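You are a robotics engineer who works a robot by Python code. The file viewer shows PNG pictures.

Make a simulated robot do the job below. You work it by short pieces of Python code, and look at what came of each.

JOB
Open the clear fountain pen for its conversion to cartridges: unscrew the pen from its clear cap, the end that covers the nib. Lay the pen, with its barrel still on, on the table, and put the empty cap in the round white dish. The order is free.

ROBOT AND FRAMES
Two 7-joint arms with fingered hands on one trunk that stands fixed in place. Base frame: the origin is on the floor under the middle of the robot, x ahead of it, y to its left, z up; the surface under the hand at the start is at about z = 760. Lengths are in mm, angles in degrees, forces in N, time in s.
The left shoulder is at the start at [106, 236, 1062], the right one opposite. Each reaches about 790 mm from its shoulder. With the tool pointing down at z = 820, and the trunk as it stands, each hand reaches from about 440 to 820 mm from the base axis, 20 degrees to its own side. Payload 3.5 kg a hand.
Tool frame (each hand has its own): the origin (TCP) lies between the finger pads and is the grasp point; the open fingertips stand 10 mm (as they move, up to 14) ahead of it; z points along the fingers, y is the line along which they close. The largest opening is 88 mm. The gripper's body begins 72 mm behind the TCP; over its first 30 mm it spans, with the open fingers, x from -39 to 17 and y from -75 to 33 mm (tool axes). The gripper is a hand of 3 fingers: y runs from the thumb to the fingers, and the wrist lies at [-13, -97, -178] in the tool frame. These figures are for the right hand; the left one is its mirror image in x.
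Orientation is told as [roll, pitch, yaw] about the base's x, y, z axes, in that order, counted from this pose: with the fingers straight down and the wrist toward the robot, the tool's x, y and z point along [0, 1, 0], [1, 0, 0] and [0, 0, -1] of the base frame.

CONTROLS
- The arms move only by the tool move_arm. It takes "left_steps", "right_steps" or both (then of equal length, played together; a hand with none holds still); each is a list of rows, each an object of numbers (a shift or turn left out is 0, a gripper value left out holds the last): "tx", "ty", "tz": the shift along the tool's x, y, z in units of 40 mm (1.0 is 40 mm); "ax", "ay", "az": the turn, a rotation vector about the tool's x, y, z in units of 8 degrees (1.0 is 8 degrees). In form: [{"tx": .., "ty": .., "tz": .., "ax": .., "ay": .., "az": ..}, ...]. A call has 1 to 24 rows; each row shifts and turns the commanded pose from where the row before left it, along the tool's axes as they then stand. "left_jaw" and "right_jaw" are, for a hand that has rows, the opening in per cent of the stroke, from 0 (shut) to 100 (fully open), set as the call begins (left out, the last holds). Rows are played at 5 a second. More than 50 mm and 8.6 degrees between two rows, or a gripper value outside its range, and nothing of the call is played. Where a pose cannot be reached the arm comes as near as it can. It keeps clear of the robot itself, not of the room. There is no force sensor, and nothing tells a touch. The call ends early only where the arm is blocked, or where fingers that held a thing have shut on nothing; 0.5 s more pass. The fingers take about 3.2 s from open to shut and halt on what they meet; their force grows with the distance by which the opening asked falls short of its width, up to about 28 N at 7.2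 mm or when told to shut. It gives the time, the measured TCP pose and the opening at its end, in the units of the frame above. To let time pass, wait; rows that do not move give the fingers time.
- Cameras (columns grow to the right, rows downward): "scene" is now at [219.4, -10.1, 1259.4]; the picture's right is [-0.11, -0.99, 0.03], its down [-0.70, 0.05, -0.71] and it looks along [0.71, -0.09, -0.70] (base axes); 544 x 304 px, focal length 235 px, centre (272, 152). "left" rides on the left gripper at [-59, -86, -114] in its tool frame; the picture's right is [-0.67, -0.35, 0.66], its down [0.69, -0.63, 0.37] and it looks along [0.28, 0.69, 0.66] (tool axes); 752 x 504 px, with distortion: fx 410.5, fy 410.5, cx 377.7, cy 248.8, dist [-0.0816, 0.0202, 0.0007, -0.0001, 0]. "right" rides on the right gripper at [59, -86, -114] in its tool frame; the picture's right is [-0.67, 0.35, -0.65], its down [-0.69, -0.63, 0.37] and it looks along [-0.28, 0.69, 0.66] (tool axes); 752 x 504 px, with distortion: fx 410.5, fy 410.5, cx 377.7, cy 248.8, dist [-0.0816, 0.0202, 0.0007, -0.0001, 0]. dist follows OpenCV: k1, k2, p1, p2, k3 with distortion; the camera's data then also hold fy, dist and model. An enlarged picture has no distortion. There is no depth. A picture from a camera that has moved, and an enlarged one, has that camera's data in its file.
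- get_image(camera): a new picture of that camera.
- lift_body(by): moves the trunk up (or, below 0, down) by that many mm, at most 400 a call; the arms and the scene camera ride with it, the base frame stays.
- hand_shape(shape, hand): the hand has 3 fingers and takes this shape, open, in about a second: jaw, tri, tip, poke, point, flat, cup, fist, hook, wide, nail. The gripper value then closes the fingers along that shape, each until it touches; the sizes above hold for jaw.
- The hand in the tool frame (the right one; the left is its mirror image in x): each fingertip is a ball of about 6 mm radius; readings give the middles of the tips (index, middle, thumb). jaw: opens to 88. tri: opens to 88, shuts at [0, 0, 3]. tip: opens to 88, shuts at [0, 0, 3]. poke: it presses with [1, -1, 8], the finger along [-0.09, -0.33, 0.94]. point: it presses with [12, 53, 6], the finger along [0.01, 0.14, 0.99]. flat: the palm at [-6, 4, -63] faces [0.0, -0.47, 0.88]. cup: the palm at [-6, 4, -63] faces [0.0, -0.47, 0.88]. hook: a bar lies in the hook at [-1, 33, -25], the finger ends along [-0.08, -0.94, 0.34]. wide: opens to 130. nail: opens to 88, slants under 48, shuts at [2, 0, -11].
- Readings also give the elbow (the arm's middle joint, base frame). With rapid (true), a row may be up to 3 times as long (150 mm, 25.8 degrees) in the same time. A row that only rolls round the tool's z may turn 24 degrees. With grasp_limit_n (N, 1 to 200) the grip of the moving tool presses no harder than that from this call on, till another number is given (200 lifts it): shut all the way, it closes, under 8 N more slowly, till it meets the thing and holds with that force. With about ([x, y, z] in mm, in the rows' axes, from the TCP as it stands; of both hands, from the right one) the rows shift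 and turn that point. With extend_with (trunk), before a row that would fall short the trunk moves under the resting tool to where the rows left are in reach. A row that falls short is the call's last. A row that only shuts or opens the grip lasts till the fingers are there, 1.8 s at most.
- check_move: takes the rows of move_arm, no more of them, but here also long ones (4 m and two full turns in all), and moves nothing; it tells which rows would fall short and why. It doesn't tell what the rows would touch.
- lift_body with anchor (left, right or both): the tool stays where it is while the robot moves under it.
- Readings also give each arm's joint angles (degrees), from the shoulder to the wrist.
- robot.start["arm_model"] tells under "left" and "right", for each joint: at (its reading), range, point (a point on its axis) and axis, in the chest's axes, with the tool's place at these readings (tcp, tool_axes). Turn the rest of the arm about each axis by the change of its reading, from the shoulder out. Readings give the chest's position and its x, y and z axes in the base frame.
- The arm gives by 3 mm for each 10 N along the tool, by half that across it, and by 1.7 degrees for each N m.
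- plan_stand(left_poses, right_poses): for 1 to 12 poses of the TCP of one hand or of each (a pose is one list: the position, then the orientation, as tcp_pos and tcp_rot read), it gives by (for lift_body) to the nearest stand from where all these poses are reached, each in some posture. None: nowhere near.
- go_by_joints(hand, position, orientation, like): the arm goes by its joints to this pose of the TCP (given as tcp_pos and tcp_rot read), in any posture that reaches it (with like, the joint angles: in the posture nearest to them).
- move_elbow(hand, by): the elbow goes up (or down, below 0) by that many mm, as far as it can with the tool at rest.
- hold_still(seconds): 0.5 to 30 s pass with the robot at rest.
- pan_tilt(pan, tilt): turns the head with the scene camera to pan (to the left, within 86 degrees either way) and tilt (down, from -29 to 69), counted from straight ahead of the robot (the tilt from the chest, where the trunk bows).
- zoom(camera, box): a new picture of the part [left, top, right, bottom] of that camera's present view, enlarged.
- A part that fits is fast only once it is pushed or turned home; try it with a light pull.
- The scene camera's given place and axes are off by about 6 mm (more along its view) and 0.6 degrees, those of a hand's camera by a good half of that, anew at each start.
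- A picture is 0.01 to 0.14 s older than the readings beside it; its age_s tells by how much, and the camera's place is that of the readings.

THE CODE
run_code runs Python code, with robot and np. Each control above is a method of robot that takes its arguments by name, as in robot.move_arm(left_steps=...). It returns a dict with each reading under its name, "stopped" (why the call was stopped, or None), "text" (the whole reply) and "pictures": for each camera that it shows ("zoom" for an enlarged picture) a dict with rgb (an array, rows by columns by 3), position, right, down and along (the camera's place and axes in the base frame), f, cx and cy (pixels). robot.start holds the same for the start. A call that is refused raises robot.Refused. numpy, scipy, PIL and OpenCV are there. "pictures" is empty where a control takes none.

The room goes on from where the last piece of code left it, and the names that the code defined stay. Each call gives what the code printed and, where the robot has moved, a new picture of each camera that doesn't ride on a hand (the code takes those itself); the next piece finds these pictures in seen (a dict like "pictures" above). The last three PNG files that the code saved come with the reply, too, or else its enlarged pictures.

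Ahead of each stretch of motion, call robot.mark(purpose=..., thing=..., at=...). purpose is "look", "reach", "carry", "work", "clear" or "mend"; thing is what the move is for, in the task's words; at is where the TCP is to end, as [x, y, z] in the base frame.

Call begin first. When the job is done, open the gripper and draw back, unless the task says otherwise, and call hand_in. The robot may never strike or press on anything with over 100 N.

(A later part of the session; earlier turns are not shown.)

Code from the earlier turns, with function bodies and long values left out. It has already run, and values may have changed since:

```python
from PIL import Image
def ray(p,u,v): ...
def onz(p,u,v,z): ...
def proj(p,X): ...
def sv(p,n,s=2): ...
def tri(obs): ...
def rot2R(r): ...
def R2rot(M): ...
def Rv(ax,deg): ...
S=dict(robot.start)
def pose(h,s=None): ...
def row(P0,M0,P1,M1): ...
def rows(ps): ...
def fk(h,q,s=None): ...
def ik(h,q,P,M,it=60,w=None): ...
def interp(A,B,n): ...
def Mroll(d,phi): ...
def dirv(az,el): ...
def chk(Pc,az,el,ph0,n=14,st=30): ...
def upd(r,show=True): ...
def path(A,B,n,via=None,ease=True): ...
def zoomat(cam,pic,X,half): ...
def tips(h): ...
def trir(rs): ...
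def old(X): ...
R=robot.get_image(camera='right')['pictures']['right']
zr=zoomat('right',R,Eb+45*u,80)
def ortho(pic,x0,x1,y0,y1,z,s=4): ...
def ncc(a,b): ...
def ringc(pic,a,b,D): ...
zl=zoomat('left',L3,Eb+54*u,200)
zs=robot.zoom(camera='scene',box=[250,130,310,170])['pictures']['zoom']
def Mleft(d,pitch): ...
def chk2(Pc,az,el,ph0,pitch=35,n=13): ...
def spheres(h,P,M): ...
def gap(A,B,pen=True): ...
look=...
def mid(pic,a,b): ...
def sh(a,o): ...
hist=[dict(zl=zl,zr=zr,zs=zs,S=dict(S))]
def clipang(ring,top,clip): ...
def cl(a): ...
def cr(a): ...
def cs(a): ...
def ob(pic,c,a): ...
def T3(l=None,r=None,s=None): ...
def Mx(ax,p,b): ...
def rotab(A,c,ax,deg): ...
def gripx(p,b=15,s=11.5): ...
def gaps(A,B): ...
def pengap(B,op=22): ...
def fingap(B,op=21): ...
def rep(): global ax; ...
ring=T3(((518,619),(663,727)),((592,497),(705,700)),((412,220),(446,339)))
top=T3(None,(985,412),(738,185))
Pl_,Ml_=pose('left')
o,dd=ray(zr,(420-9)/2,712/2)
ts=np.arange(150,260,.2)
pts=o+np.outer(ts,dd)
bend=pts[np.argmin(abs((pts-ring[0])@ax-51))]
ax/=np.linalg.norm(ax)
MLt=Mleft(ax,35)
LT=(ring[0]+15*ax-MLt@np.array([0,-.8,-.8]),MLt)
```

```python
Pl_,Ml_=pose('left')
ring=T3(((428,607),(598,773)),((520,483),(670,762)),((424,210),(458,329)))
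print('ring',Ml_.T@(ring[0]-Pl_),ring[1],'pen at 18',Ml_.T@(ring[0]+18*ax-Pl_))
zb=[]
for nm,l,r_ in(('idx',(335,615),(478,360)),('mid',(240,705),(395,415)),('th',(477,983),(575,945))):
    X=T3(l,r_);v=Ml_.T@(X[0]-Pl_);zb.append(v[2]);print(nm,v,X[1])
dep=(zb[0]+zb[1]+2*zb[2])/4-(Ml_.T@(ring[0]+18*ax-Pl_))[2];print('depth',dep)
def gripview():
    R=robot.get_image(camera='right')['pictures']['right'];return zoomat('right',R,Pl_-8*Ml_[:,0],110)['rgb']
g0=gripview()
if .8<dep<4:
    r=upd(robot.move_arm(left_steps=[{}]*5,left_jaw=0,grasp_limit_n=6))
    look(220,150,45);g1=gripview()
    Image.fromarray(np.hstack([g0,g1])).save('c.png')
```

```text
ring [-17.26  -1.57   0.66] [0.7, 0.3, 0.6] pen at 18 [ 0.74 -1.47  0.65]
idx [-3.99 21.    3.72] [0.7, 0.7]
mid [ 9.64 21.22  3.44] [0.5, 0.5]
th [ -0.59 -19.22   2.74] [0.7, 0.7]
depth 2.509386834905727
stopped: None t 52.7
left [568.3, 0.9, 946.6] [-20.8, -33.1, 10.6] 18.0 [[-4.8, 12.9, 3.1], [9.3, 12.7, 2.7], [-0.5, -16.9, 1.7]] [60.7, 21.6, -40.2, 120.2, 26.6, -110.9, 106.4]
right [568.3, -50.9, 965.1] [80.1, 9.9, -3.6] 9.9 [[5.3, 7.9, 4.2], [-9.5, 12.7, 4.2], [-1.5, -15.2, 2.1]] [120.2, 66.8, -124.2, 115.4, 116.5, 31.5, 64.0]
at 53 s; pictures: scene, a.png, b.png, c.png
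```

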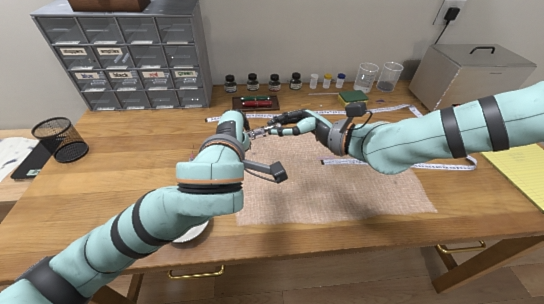

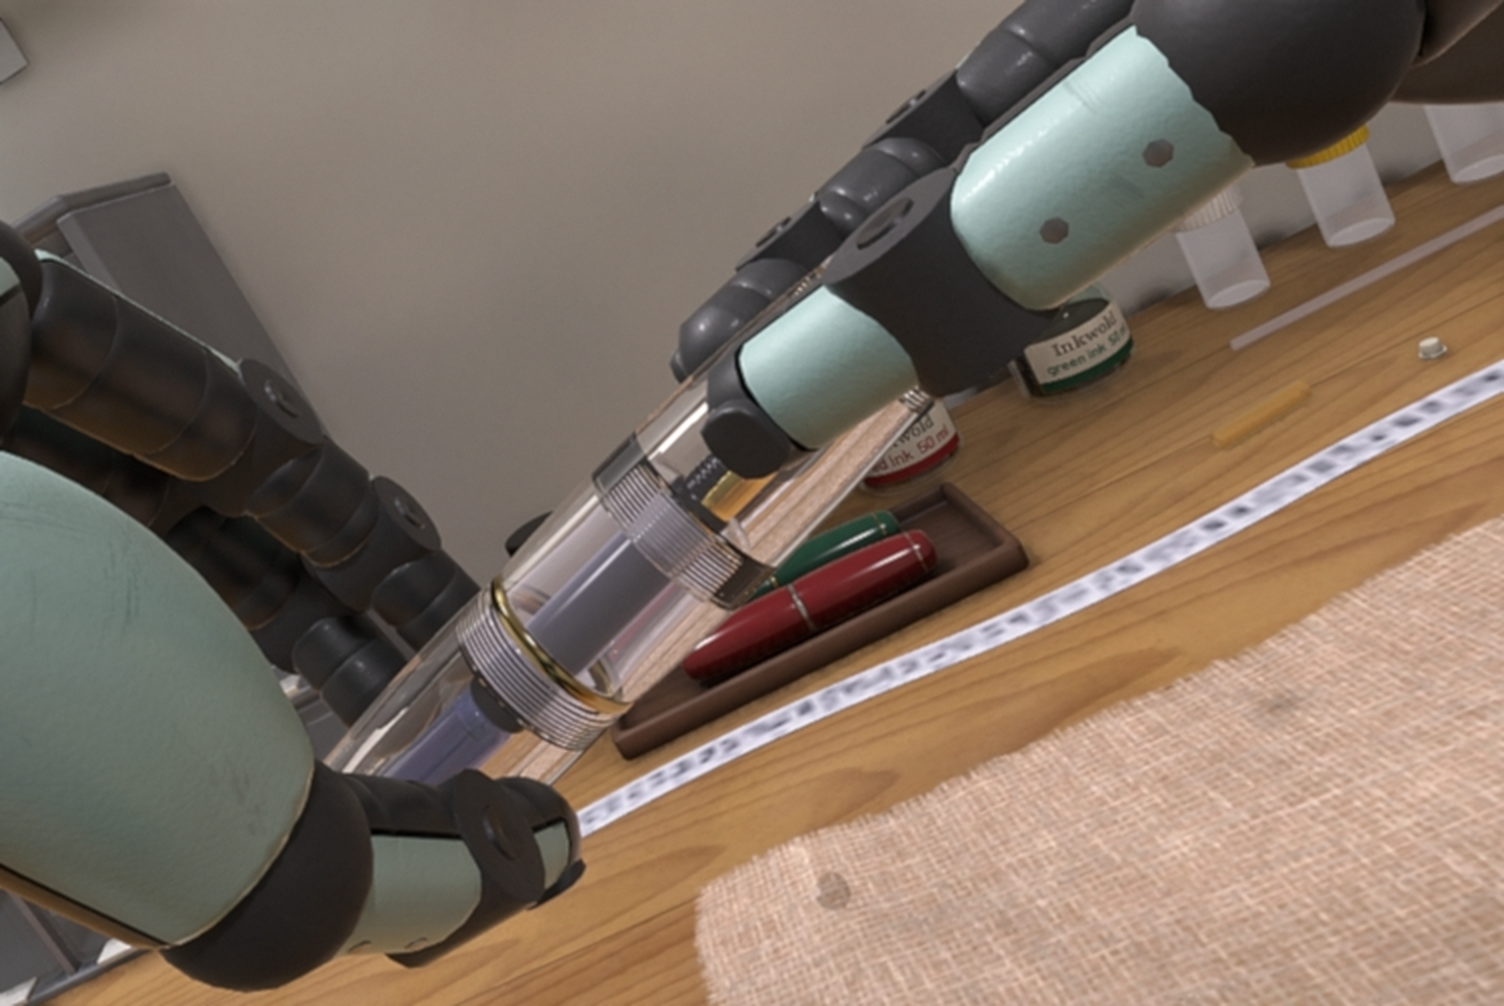

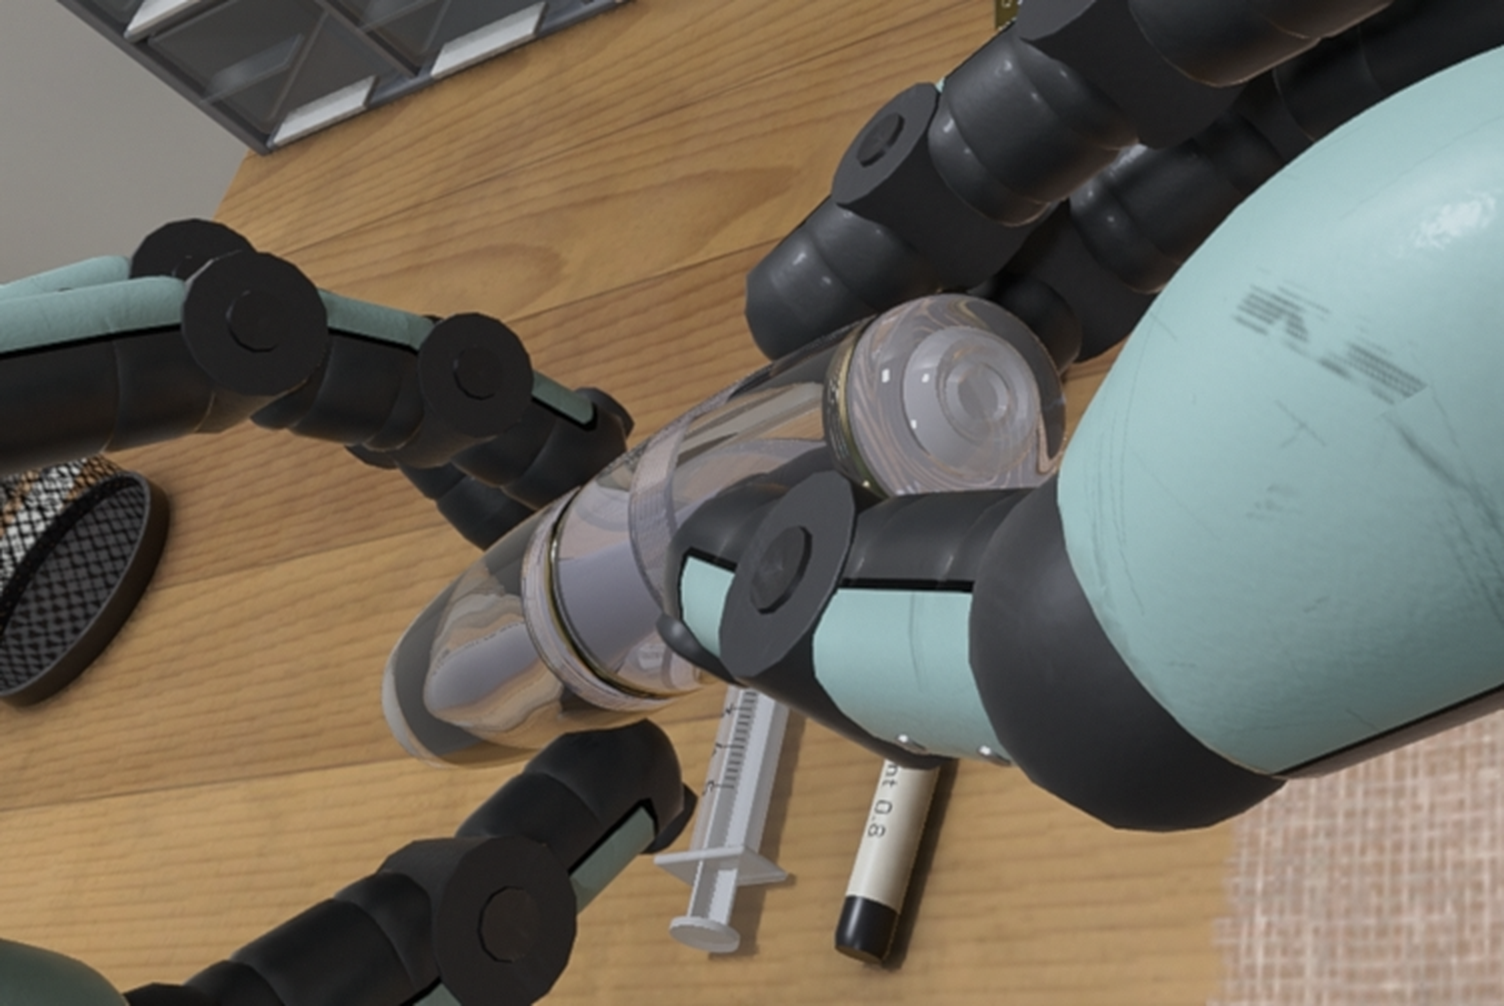

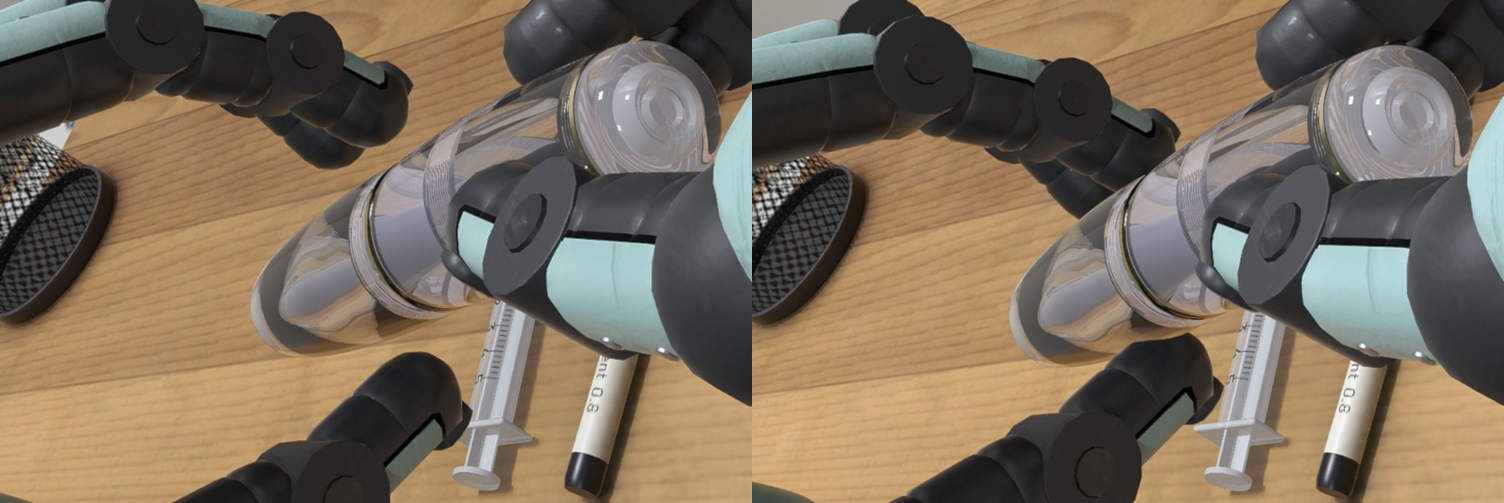

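```python
def gv():
    R=robot.get_image(camera='right')['pictures']['right']
    return np.hstack([robot.zoom(camera='left',box=[300,190,580,400])['pictures']['zoom']['rgb'][:503],robot.zoom(camera='right',box=[210,260,470,434])['pictures']['zoom']['rgb'][:503]])
g0=gv()
r=upd(robot.move_arm(left_steps=[{}]*3,left_jaw=0,grasp_limit_n=13))
g1=gv();Image.fromarray(np.vstack([g0,g1])).save('c.png')
```

```text
stopped: None t 53.6
left [568.3, 0.7, 946.6] [-20.8, -33.1, 10.6] 16.7 [[-4.3, 11.9, 2.6], [10.1, 12.0, 4.0], [0.2, -15.0, 1.7]] [60.7, 21.6, -40.2, 120.2, 26.6, -110.9, 106.4]
right [568.3, -50.8, 965.2] [80.1, 9.9, -3.6] 10.5 [[6.4, 7.3, 2.9], [-9.5, 12.7, 4.2], [-0.2, -14.8, 1.4]] [120.2, 66.8, -124.2, 115.4, 116.5, 31.5, 63.9]
at 54 s; pictures: scene, c.png
```

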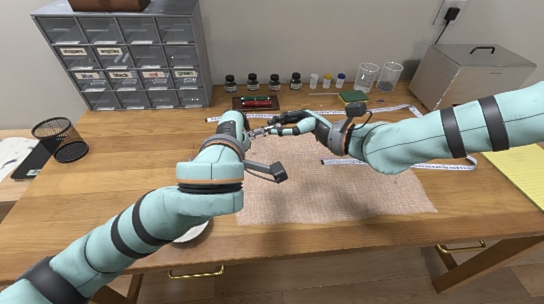

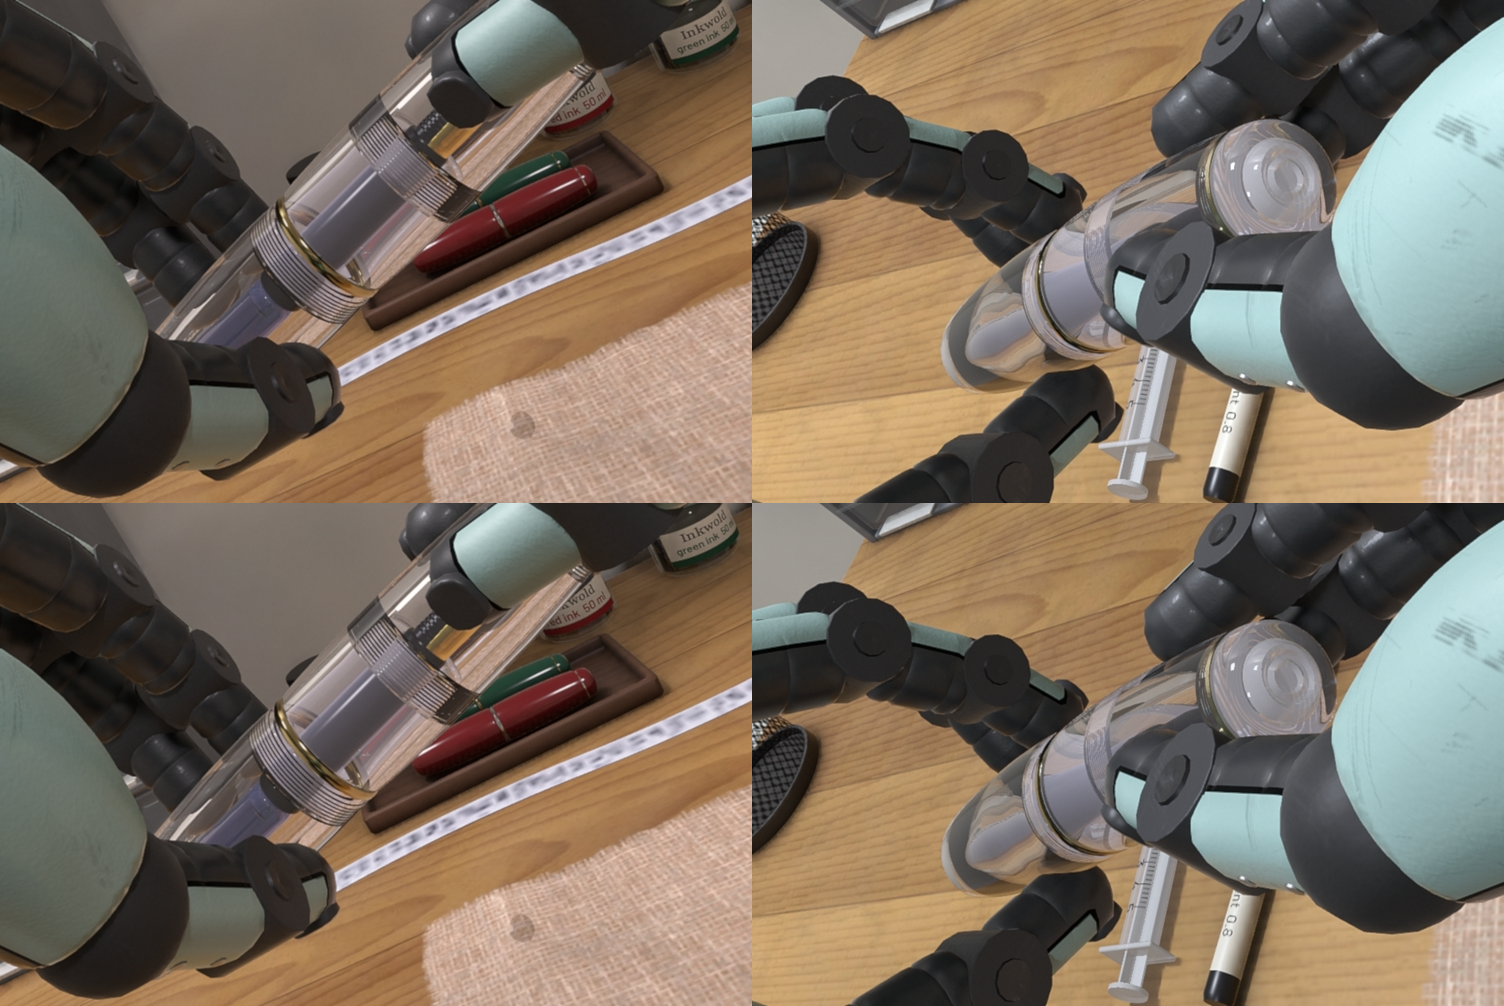

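```python
Mk=Mroll(ax,10);RT=(ring[0]-34*ax-Mk@np.array([-1.3,-2,0]),Mk);print(pose('right')[1].T@(RT[0]-pose('right')[0]))
robot.mark(purpose='mend',thing='clear cap, to seat it squarely between the fingers',at=RT[0].tolist())
r=upd(robot.move_arm(right_steps=[{}]+rows(path(pose('right'),RT,4)),right_jaw=32))
look(220,130,45)
```

```text
[-2.68  0.92  3.59]
stopped: None t 55.8
left [568.3, 1.0, 946.5] [-20.8, -33.1, 10.6] 16.7 [[-4.3, 11.9, 2.6], [10.1, 12.0, 4.0], [0.2, -15.0, 1.7]] [60.7, 21.6, -40.2, 120.2, 26.6, -110.9, 106.4]
right [569.4, -49.2, 962.9] [72.8, 9.5, -4.2] 28.3 [[4.7, 19.7, 4.1], [-8.9, 20.5, 4.0], [0.5, -20.3, 1.2]] [126.7, 64.6, -129.2, 115.3, 123.7, 27.1, 59.9]
at 56 s; pictures: scene, a.png, b.png, c.png
```

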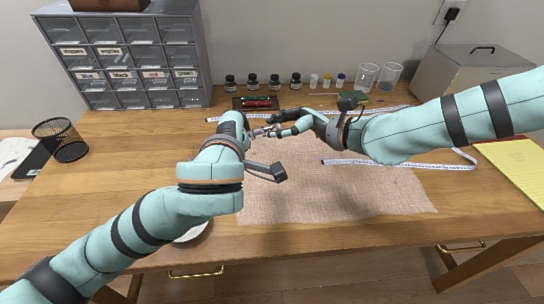

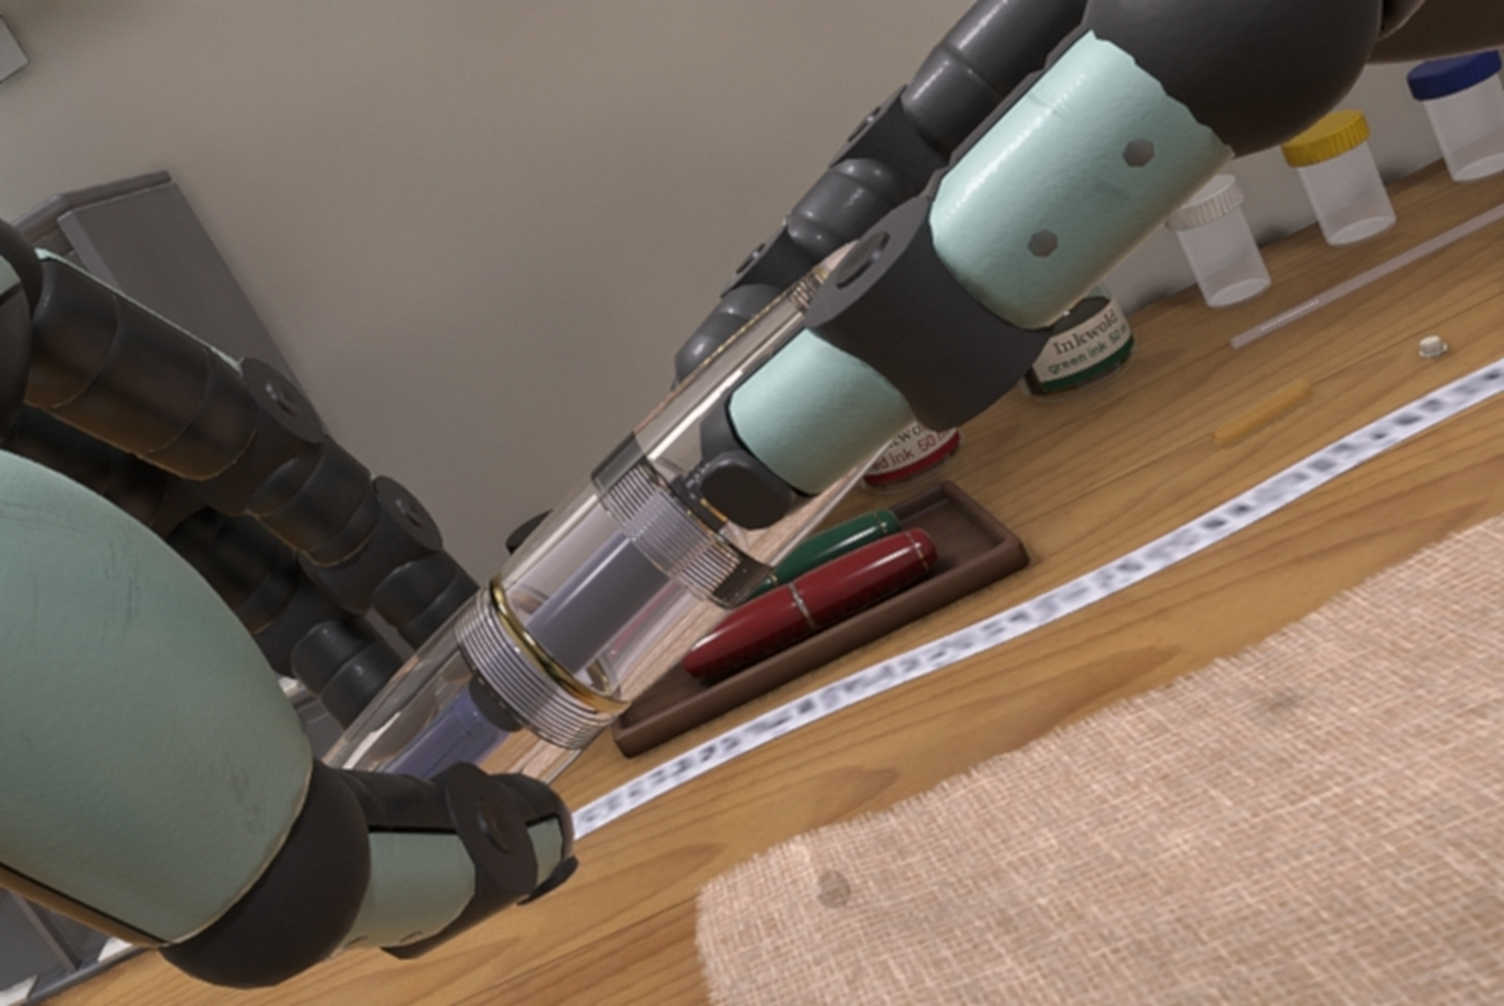

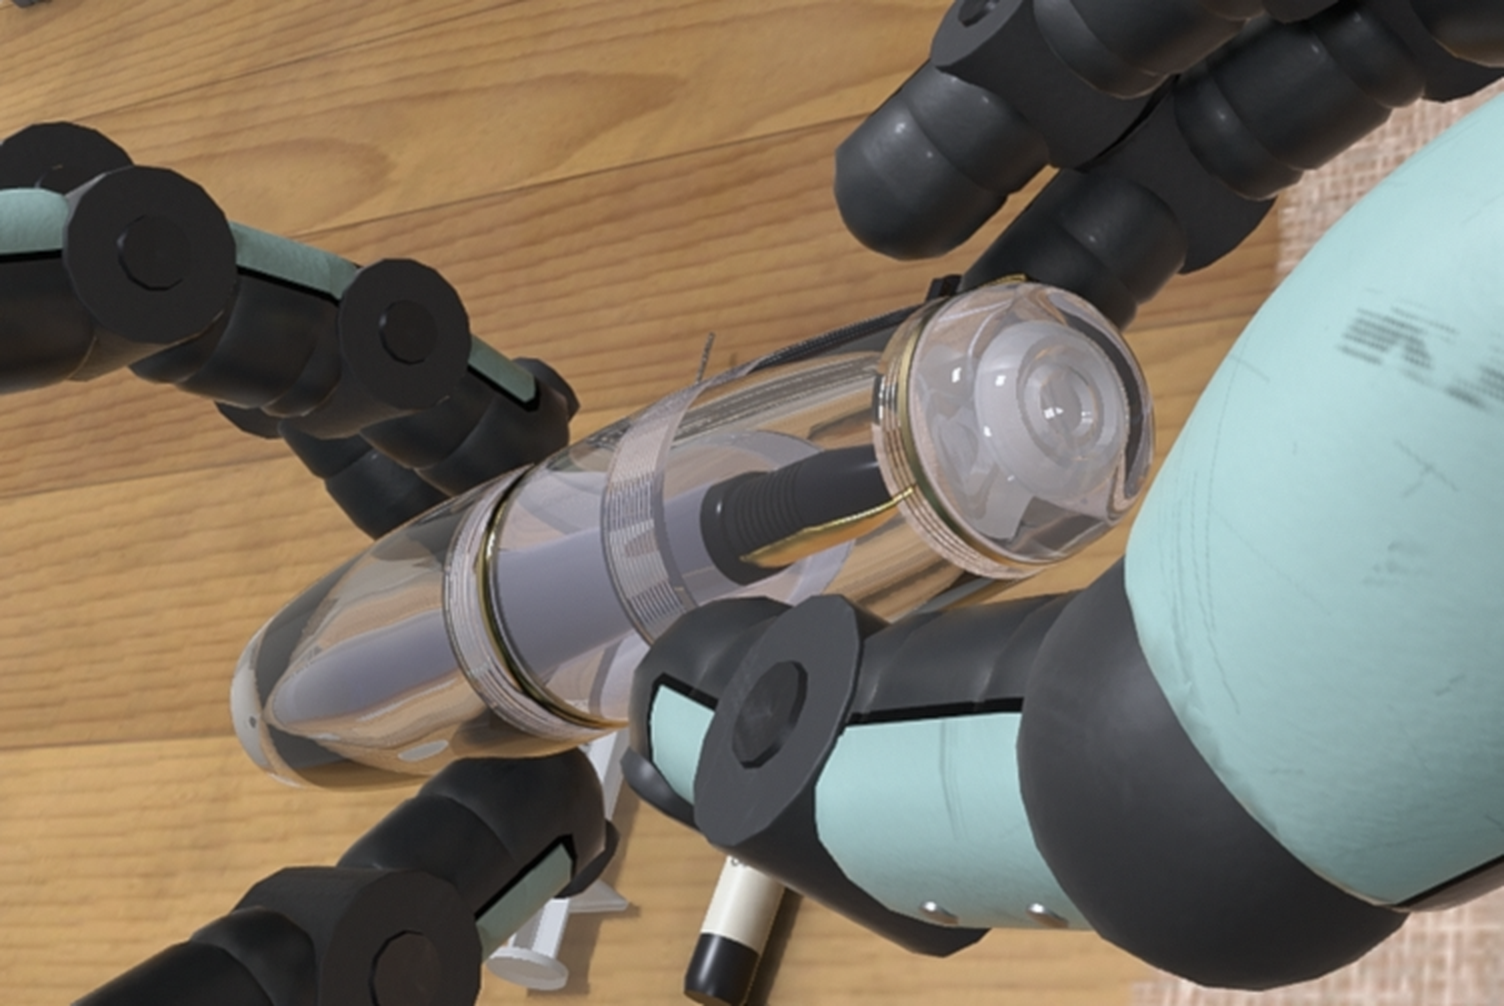

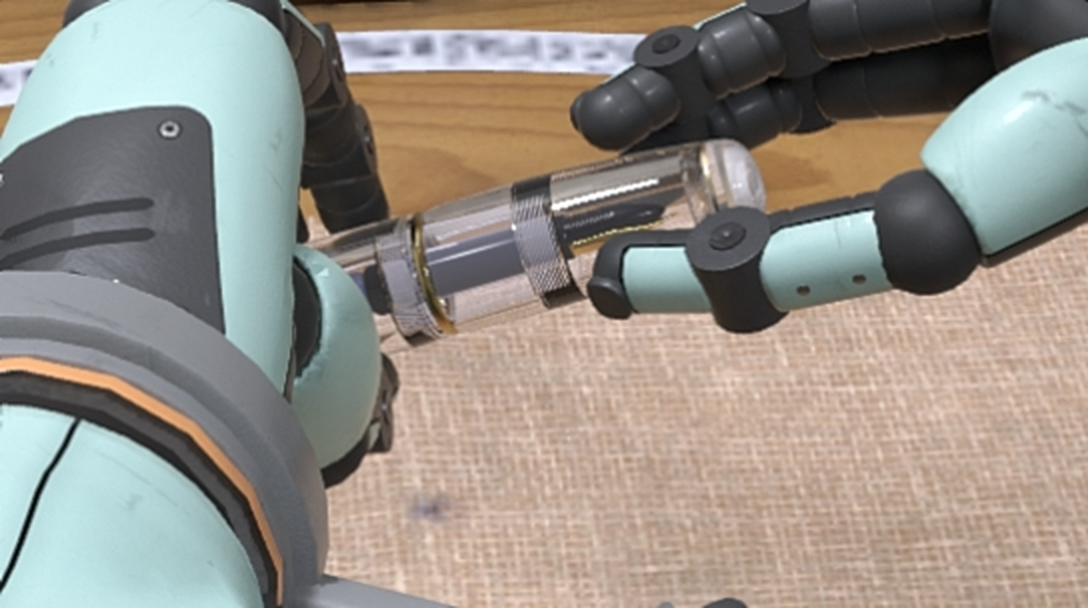

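```python
ring=T3(((498,577),(629,704)),((535,465),(615,730)),((420,214),(456,331)))
top=T3(None,((958,295),(1035,575)),((714,143),(745,245)))
end=T3(None,(1066,408),(748,183));rep();P,M=pose('right');print('end',M.T@(end[0]-P),end[1])
for nm,r_,s_ in(('idx',(905,190),(612,115)),('th',(712,680),(625,278))):
    X=T3(None,r_,s_);print(nm,M.T@(X[0]-P),X[1])
for ph in range(-40,41,10):
    X=top[0]+11.3*(M@Rv([0,0,1],ph))[:,1];print(ph,(proj(zr,X)*2).round(),end='; ')
print(cr((1022,277)))
z2=zoomat('right',R,top[0],60);sv(z2,'b.png')
```

```text
ring (array([565.86, -15.82, 950.89]), [0.4, 0.2, 0.5]) [array([-17.41,  -2.2 ,  -0.54]), array([-2.49, -3.92, 35.35])]
top (array([564.1 , -62.68, 966.33]), [0.6, 0.6]) [array([-66.77,  -2.45,  -1.66]), array([ -1.54,  -4.81, -14.01])]
49.373761401383746
[ 0.04  0.95 -0.31] [array([1.  , 0.  , 0.02]), array([-0.02,  0.02,  1.  ])]
end [ -2.86  -1.94 -17.13] [0.1, 0.1]
idx [ 3.75 20.08  3.48] [0.0, 0.0]
th [ -1.73 -19.66   4.22] [1.4, 1.4]
-40 [959. 262.]; -30 [983. 266.]; -20 [1006.  275.]; -10 [1028.  288.]; 0 [1050.  306.]; 10 [1069.  328.]; 20 [1086.  353.]; 30 [1100.  380.]; 40 [1111.  410.]; (1011.9970192307692, 277)
at 56 s; pictures: b.png
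```

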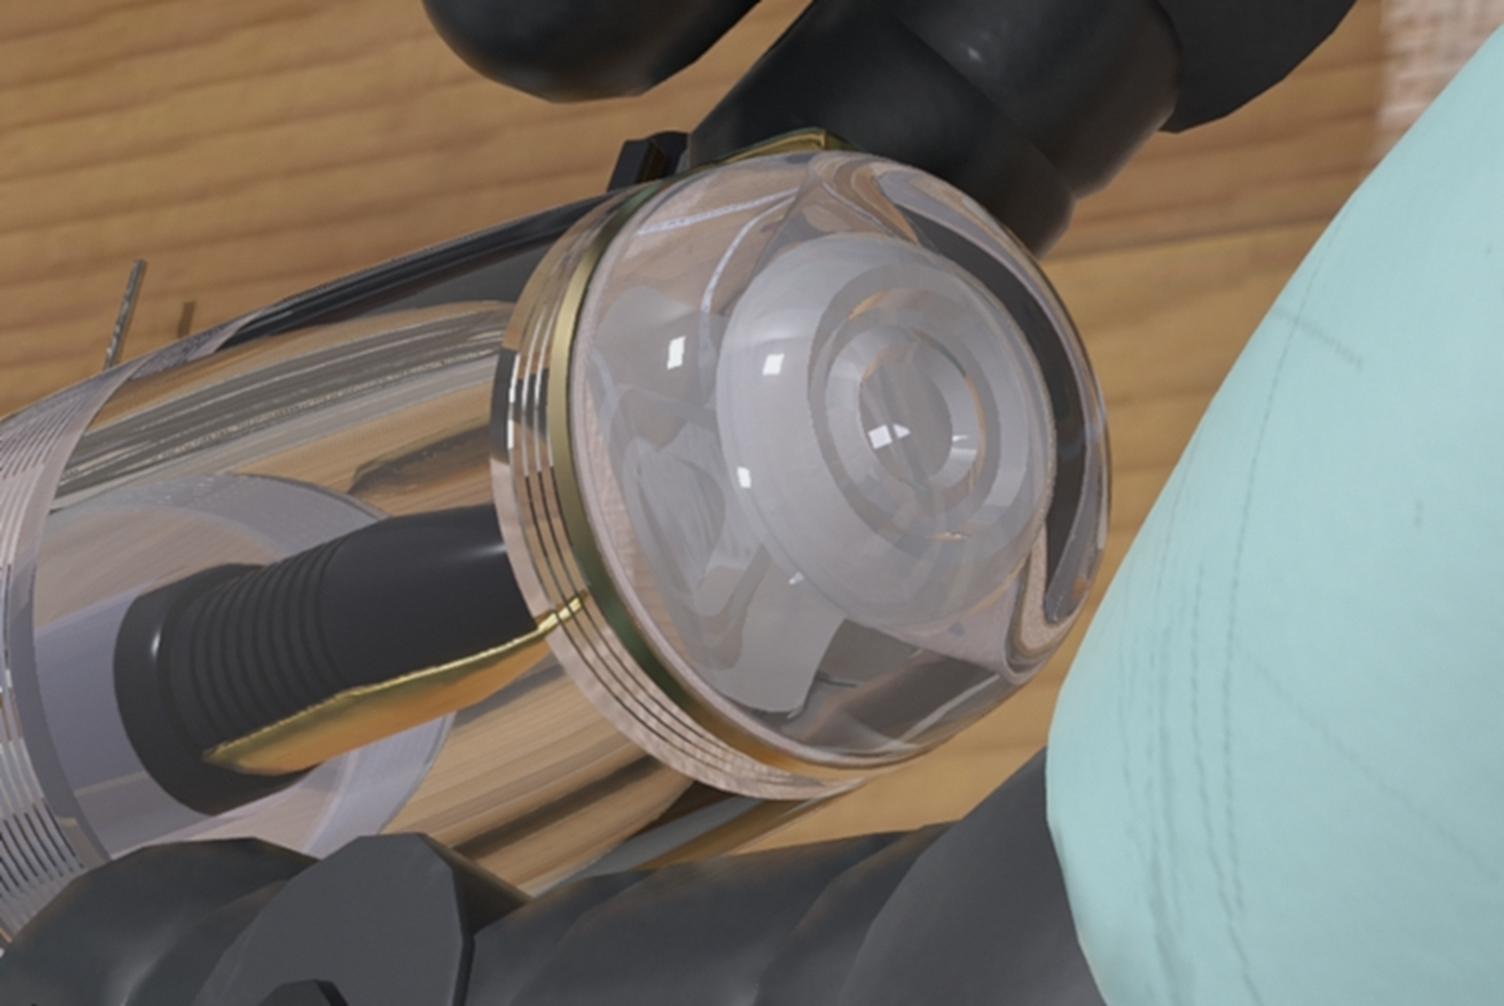

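```python
r=upd(robot.move_arm(right_steps=[dict(tx=.3/40,ty=-.7/40,az=-5/8)]*2))
r=upd(robot.move_arm(right_steps=[{}]*4,right_jaw=0,grasp_limit_n=12))
def gv():
    return np.hstack([robot.zoom(camera='left',box=[310,150,620,380])['pictures']['zoom']['rgb'][:503],robot.zoom(camera='right',box=[220,255,480,429])['pictures']['zoom']['rgb'][:503]])
g0=gv();Image.fromarray(g0).save('c.png')
```

```text
stopped: None t 56.6
left [568.3, 0.9, 946.6] [-20.7, -33.0, 10.6] 16.7 [[-4.3, 11.9, 2.6], [10.1, 12.0, 4.0], [0.2, -15.0, 1.7]] [60.7, 21.6, -40.2, 120.3, 26.6, -110.9, 106.4]
right [568.0, -49.6, 961.6] [72.5, -0.1, -1.0] 28.3 [[4.7, 19.7, 4.1], [-8.9, 20.5, 4.0], [0.5, -20.3, 1.2]] [122.7, 65.6, -126.9, 115.0, 115.0, 32.9, 53.4]
stopped: None t 58.3
left [568.3, 0.9, 946.6] [-20.8, -33.1, 10.6] 16.7 [[-4.3, 11.9, 2.6], [10.1, 12.0, 4.0], [0.2, -15.0, 1.7]] [60.7, 21.6, -40.2, 120.2, 26.6, -110.9, 106.4]
right [568.2, -49.2, 962.0] [72.6, -0.1, -1.0] 15.1 [[5.1, 11.5, 3.4], [-9.4, 12.0, 2.9], [0.1, -14.5, 1.7]] [122.5, 65.5, -126.8, 114.8, 115.0, 33.0, 53.5]
at 58 s; pictures: scene, c.png
```

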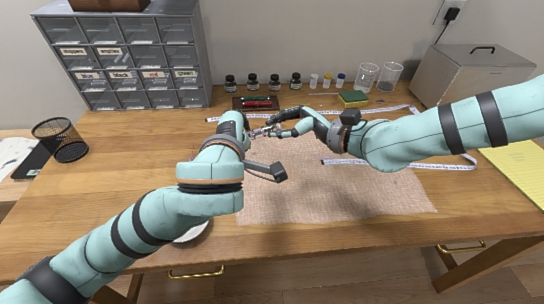

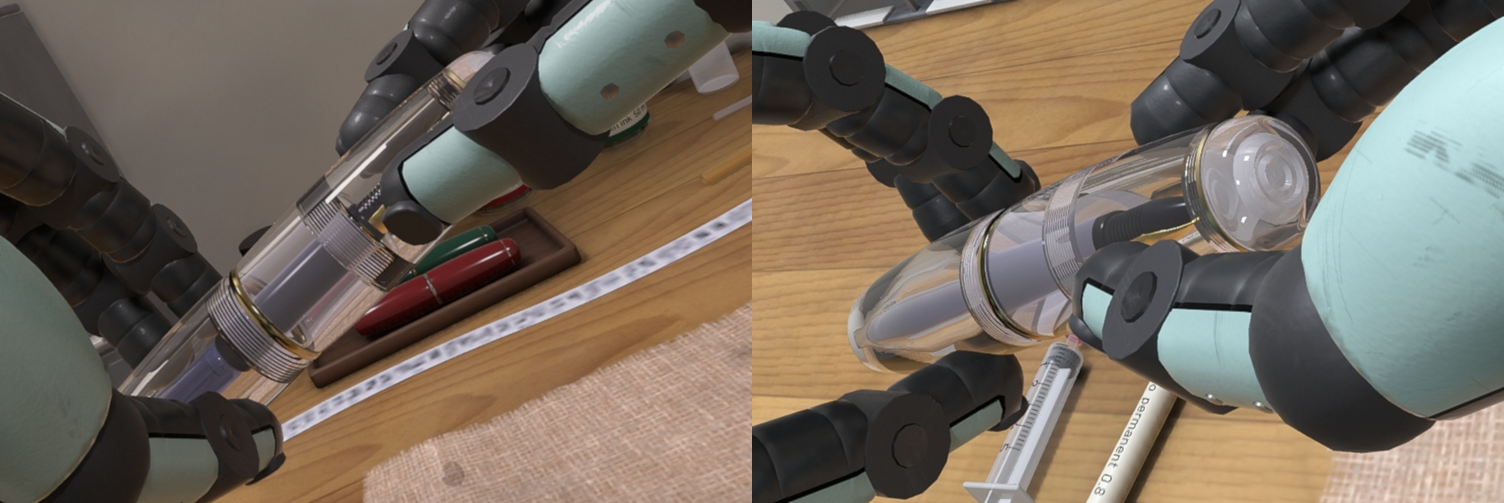

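```python
C0=pose('right');turned=0
robot.mark(purpose='work',thing='clear cap, unscrewing it from the pen',at=C0[0].tolist())
AB=[-1.8,-1.5,0]
r=upd(robot.move_arm(right_steps=[dict(az=-.5)]*5,about=AB));turned+=20
g1=gv();Image.fromarray(np.vstack([g0,g1])).save('c.png')
```

```text
stopped: None t 59.8
left [568.2, 0.8, 946.6] [-20.8, -33.1, 10.6] 16.7 [[-4.3, 11.9, 2.6], [10.1, 12.0, 4.0], [0.2, -15.0, 1.7]] [60.5, 21.7, -40.4, 120.2, 26.4, -110.7, 106.5]
right [567.6, -48.9, 961.3] [71.8, -19.0, 5.1] 13.7 [[5.2, 11.4, 3.1], [-10.0, 12.1, 2.5], [-1.2, -14.9, 2.0]] [114.1, 65.3, -122.3, 111.0, 95.3, 44.7, 44.5]
at 60 s; pictures: scene, c.png
```

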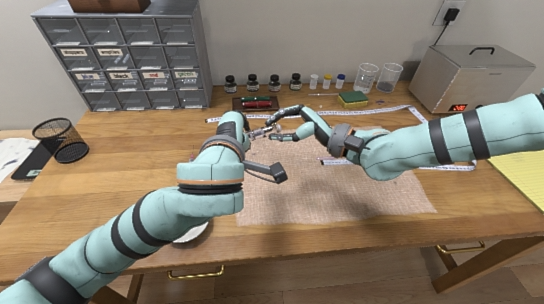

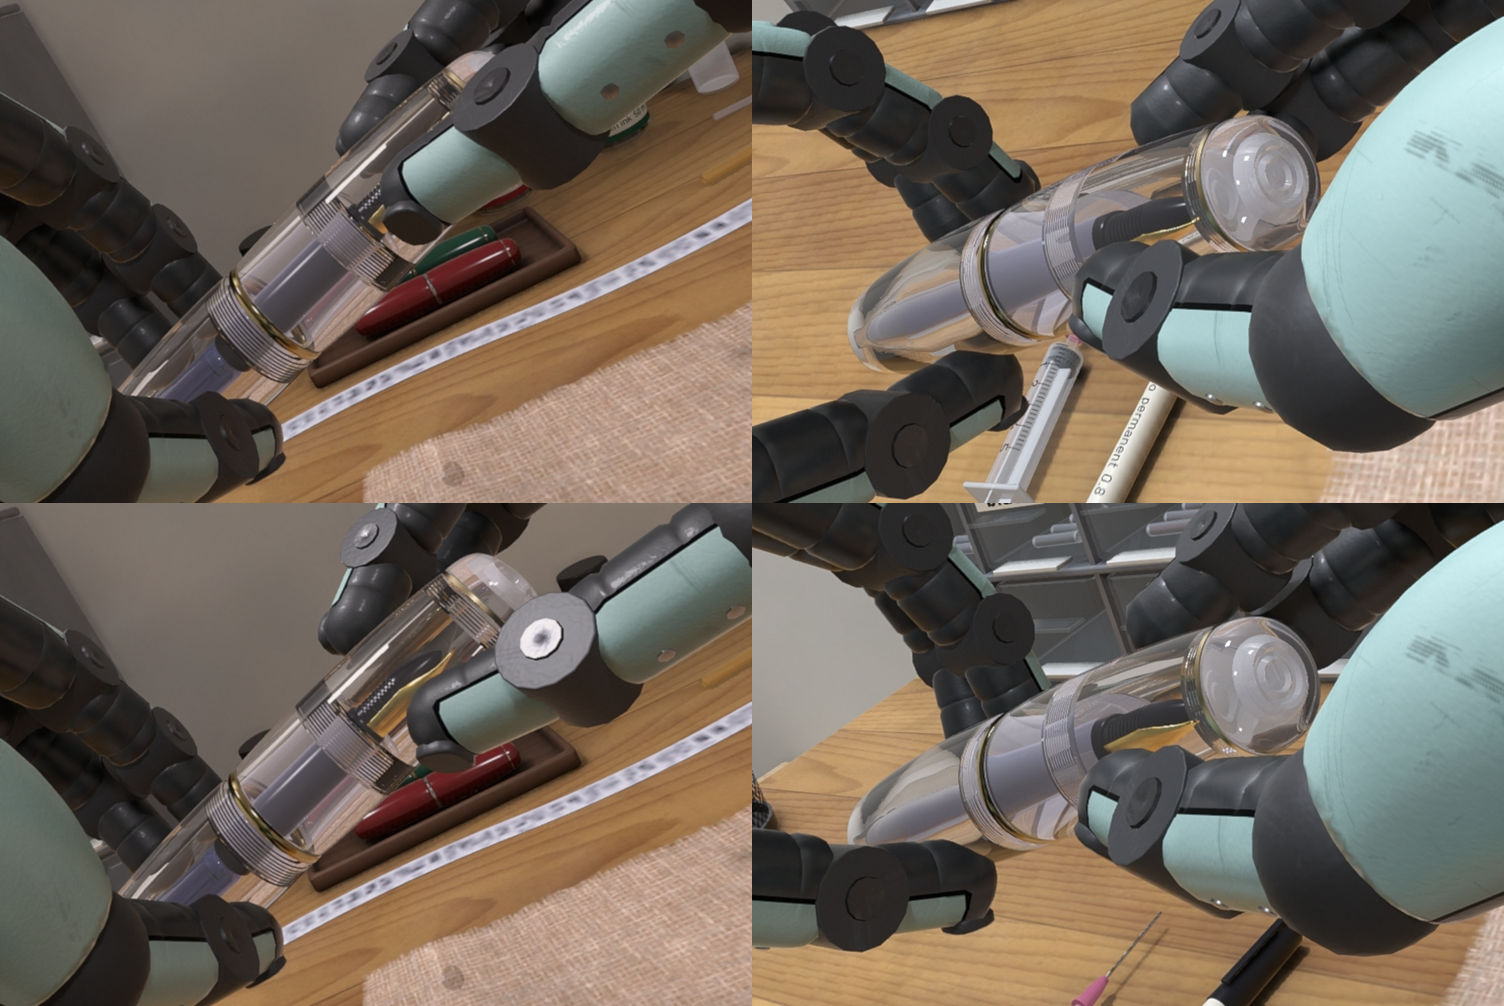

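```python
def gv():
    return np.hstack([robot.zoom(camera='left',box=[310,130,650,370])['pictures']['zoom']['rgb'][:503],robot.zoom(camera='right',box=[220,255,480,429])['pictures']['zoom']['rgb'][:503]])
g0=gv();c0=robot.zoom(camera='right',box=[350,270,450,337])['pictures']['zoom']['rgb']
r=upd(robot.move_arm(right_steps=[dict(az=-5/8,tz=-.02/40)]*10,about=AB));turned+=50
g1=gv();Image.fromarray(np.vstack([g0,g1])).save('c.png')
c1=robot.zoom(camera='right',box=[350,270,450,337])['pictures']['zoom']['rgb'];Image.fromarray(np.hstack([c0,c1])).save('b.png')
```

```text
stopped: None t 62.1
left [568.4, 1.1, 946.5] [-20.7, -33.1, 10.6] 16.4 [[-4.7, 12.8, 3.3], [10.1, 12.0, 4.0], [0.2, -15.0, 1.7]] [60.6, 21.7, -40.2, 120.3, 26.6, -110.9, 106.4]
right [566.0, -49.4, 962.6] [48.2, -64.0, 37.5] 13.4 [[5.2, 11.4, 3.1], [-9.3, 10.9, 2.6], [-0.5, -14.7, 1.9]] [100.4, 59.3, -112.2, 91.0, 48.0, 72.2, 25.3]
at 62 s; pictures: scene, c.png, b.png
```

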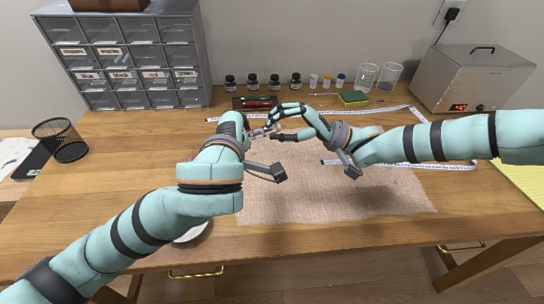

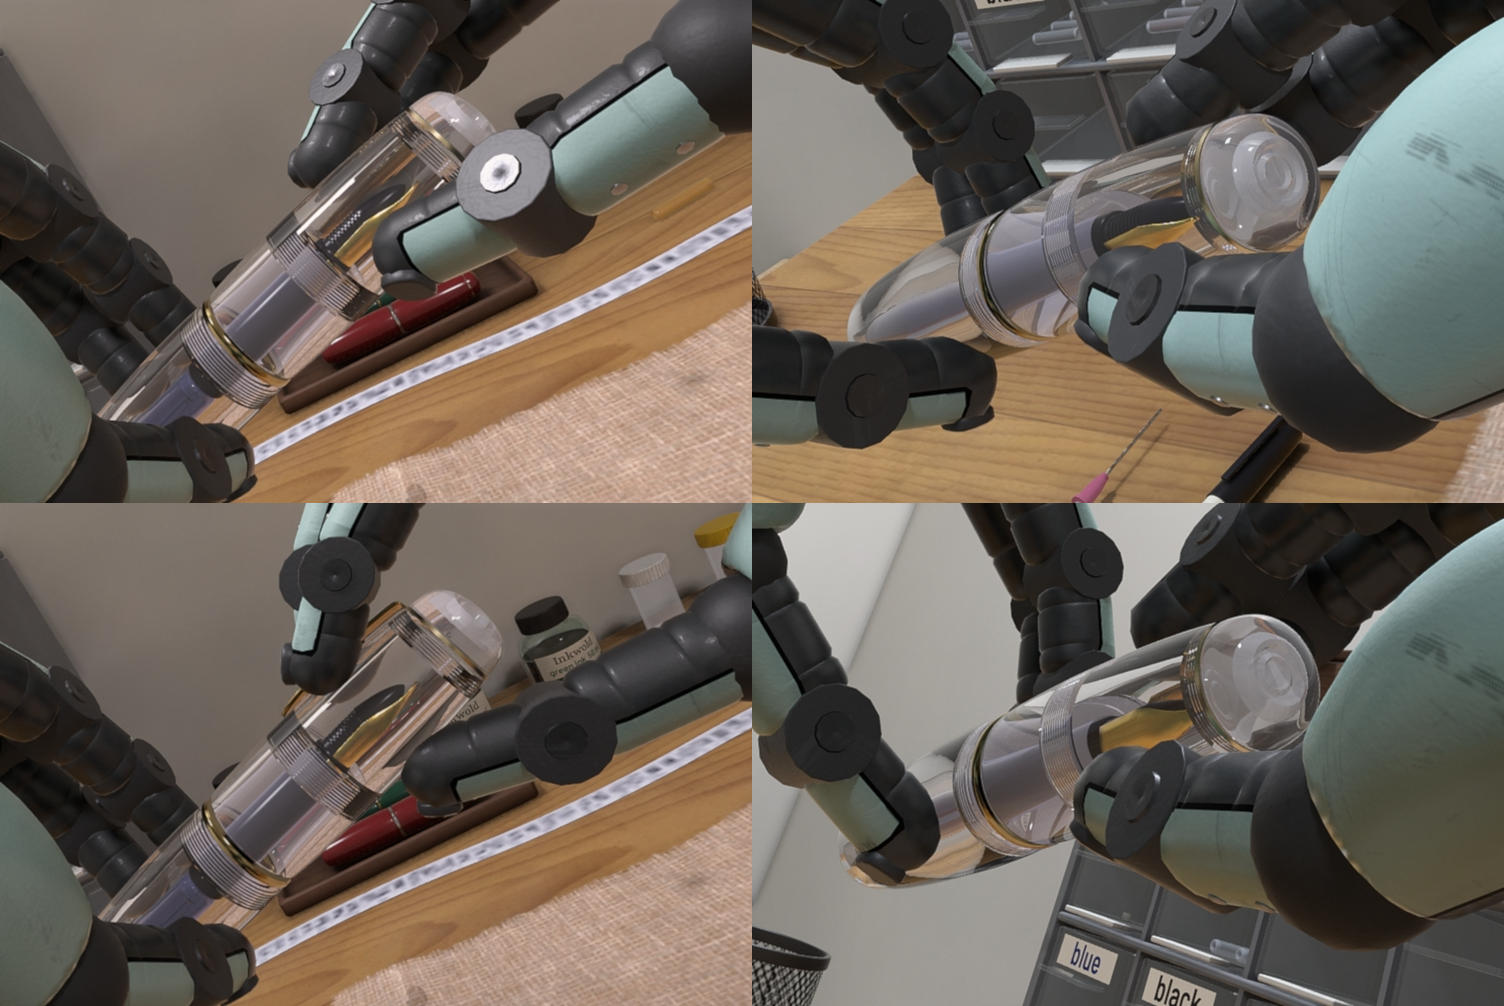

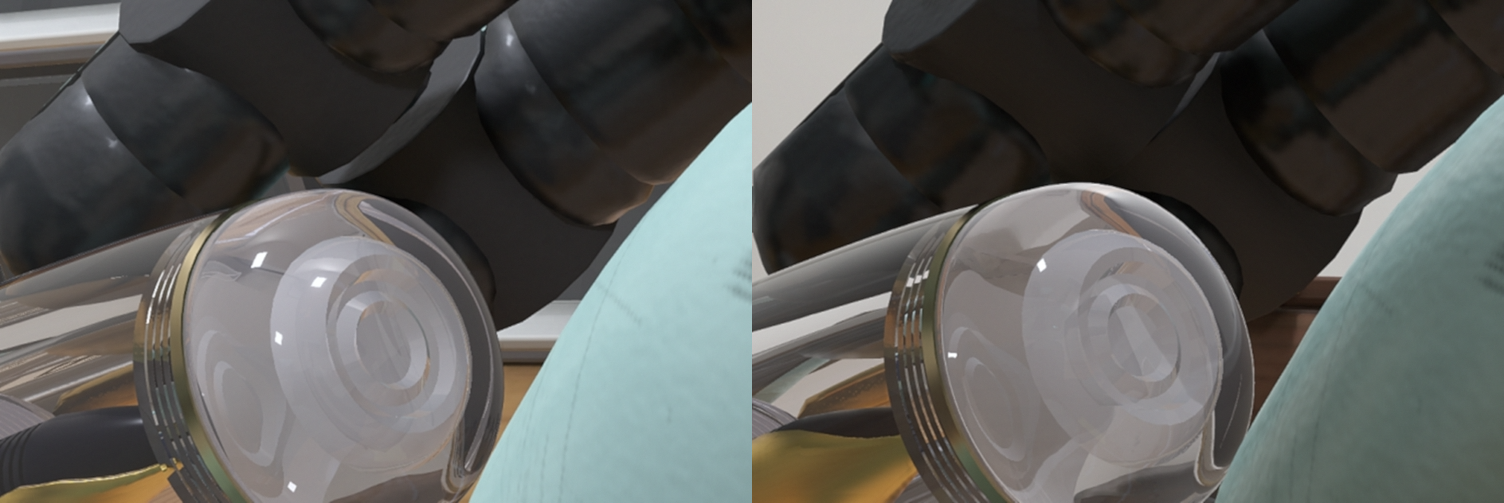

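```python
print(robot.check_move(right_steps=[dict(az=-20/8)]*17)['text'].split('\n')[0])
g0=g1
r=upd(robot.move_arm(right_steps=[dict(az=-4/8)]+[dict(az=-1.,tz=-.04/40)]*17+[dict(az=-4/8)],about=AB));turned+=144
g1=gv();Image.fromarray(np.vstack([g0,g1])).save('c.png')
L=robot.get_image(camera='left')['pictures']['left'];z1=zoomat('left',L,ring[0]-8*ax,90);sv(z1,'b.png')
```

```text
every row is in reach
stopped: None t 66.2
left [567.9, 2.4, 946.8] [-20.7, -33.1, 10.6] 16.1 [[-5.9, 11.9, 3.0], [9.8, 13.6, 3.5], [1.2, -16.5, 1.9]] [60.7, 21.6, -40.1, 120.4, 26.7, -111.0, 106.3]
right [566.8, -50.3, 959.4] [-69.6, 32.4, -169.6] 13.5 [[5.2, 11.4, 3.1], [-9.3, 12.7, 3.8], [-1.3, -14.4, 2.2]] [108.8, 49.8, -97.5, 65.2, -45.4, 101.5, -60.1]
at 66 s; pictures: scene, c.png, b.png
```

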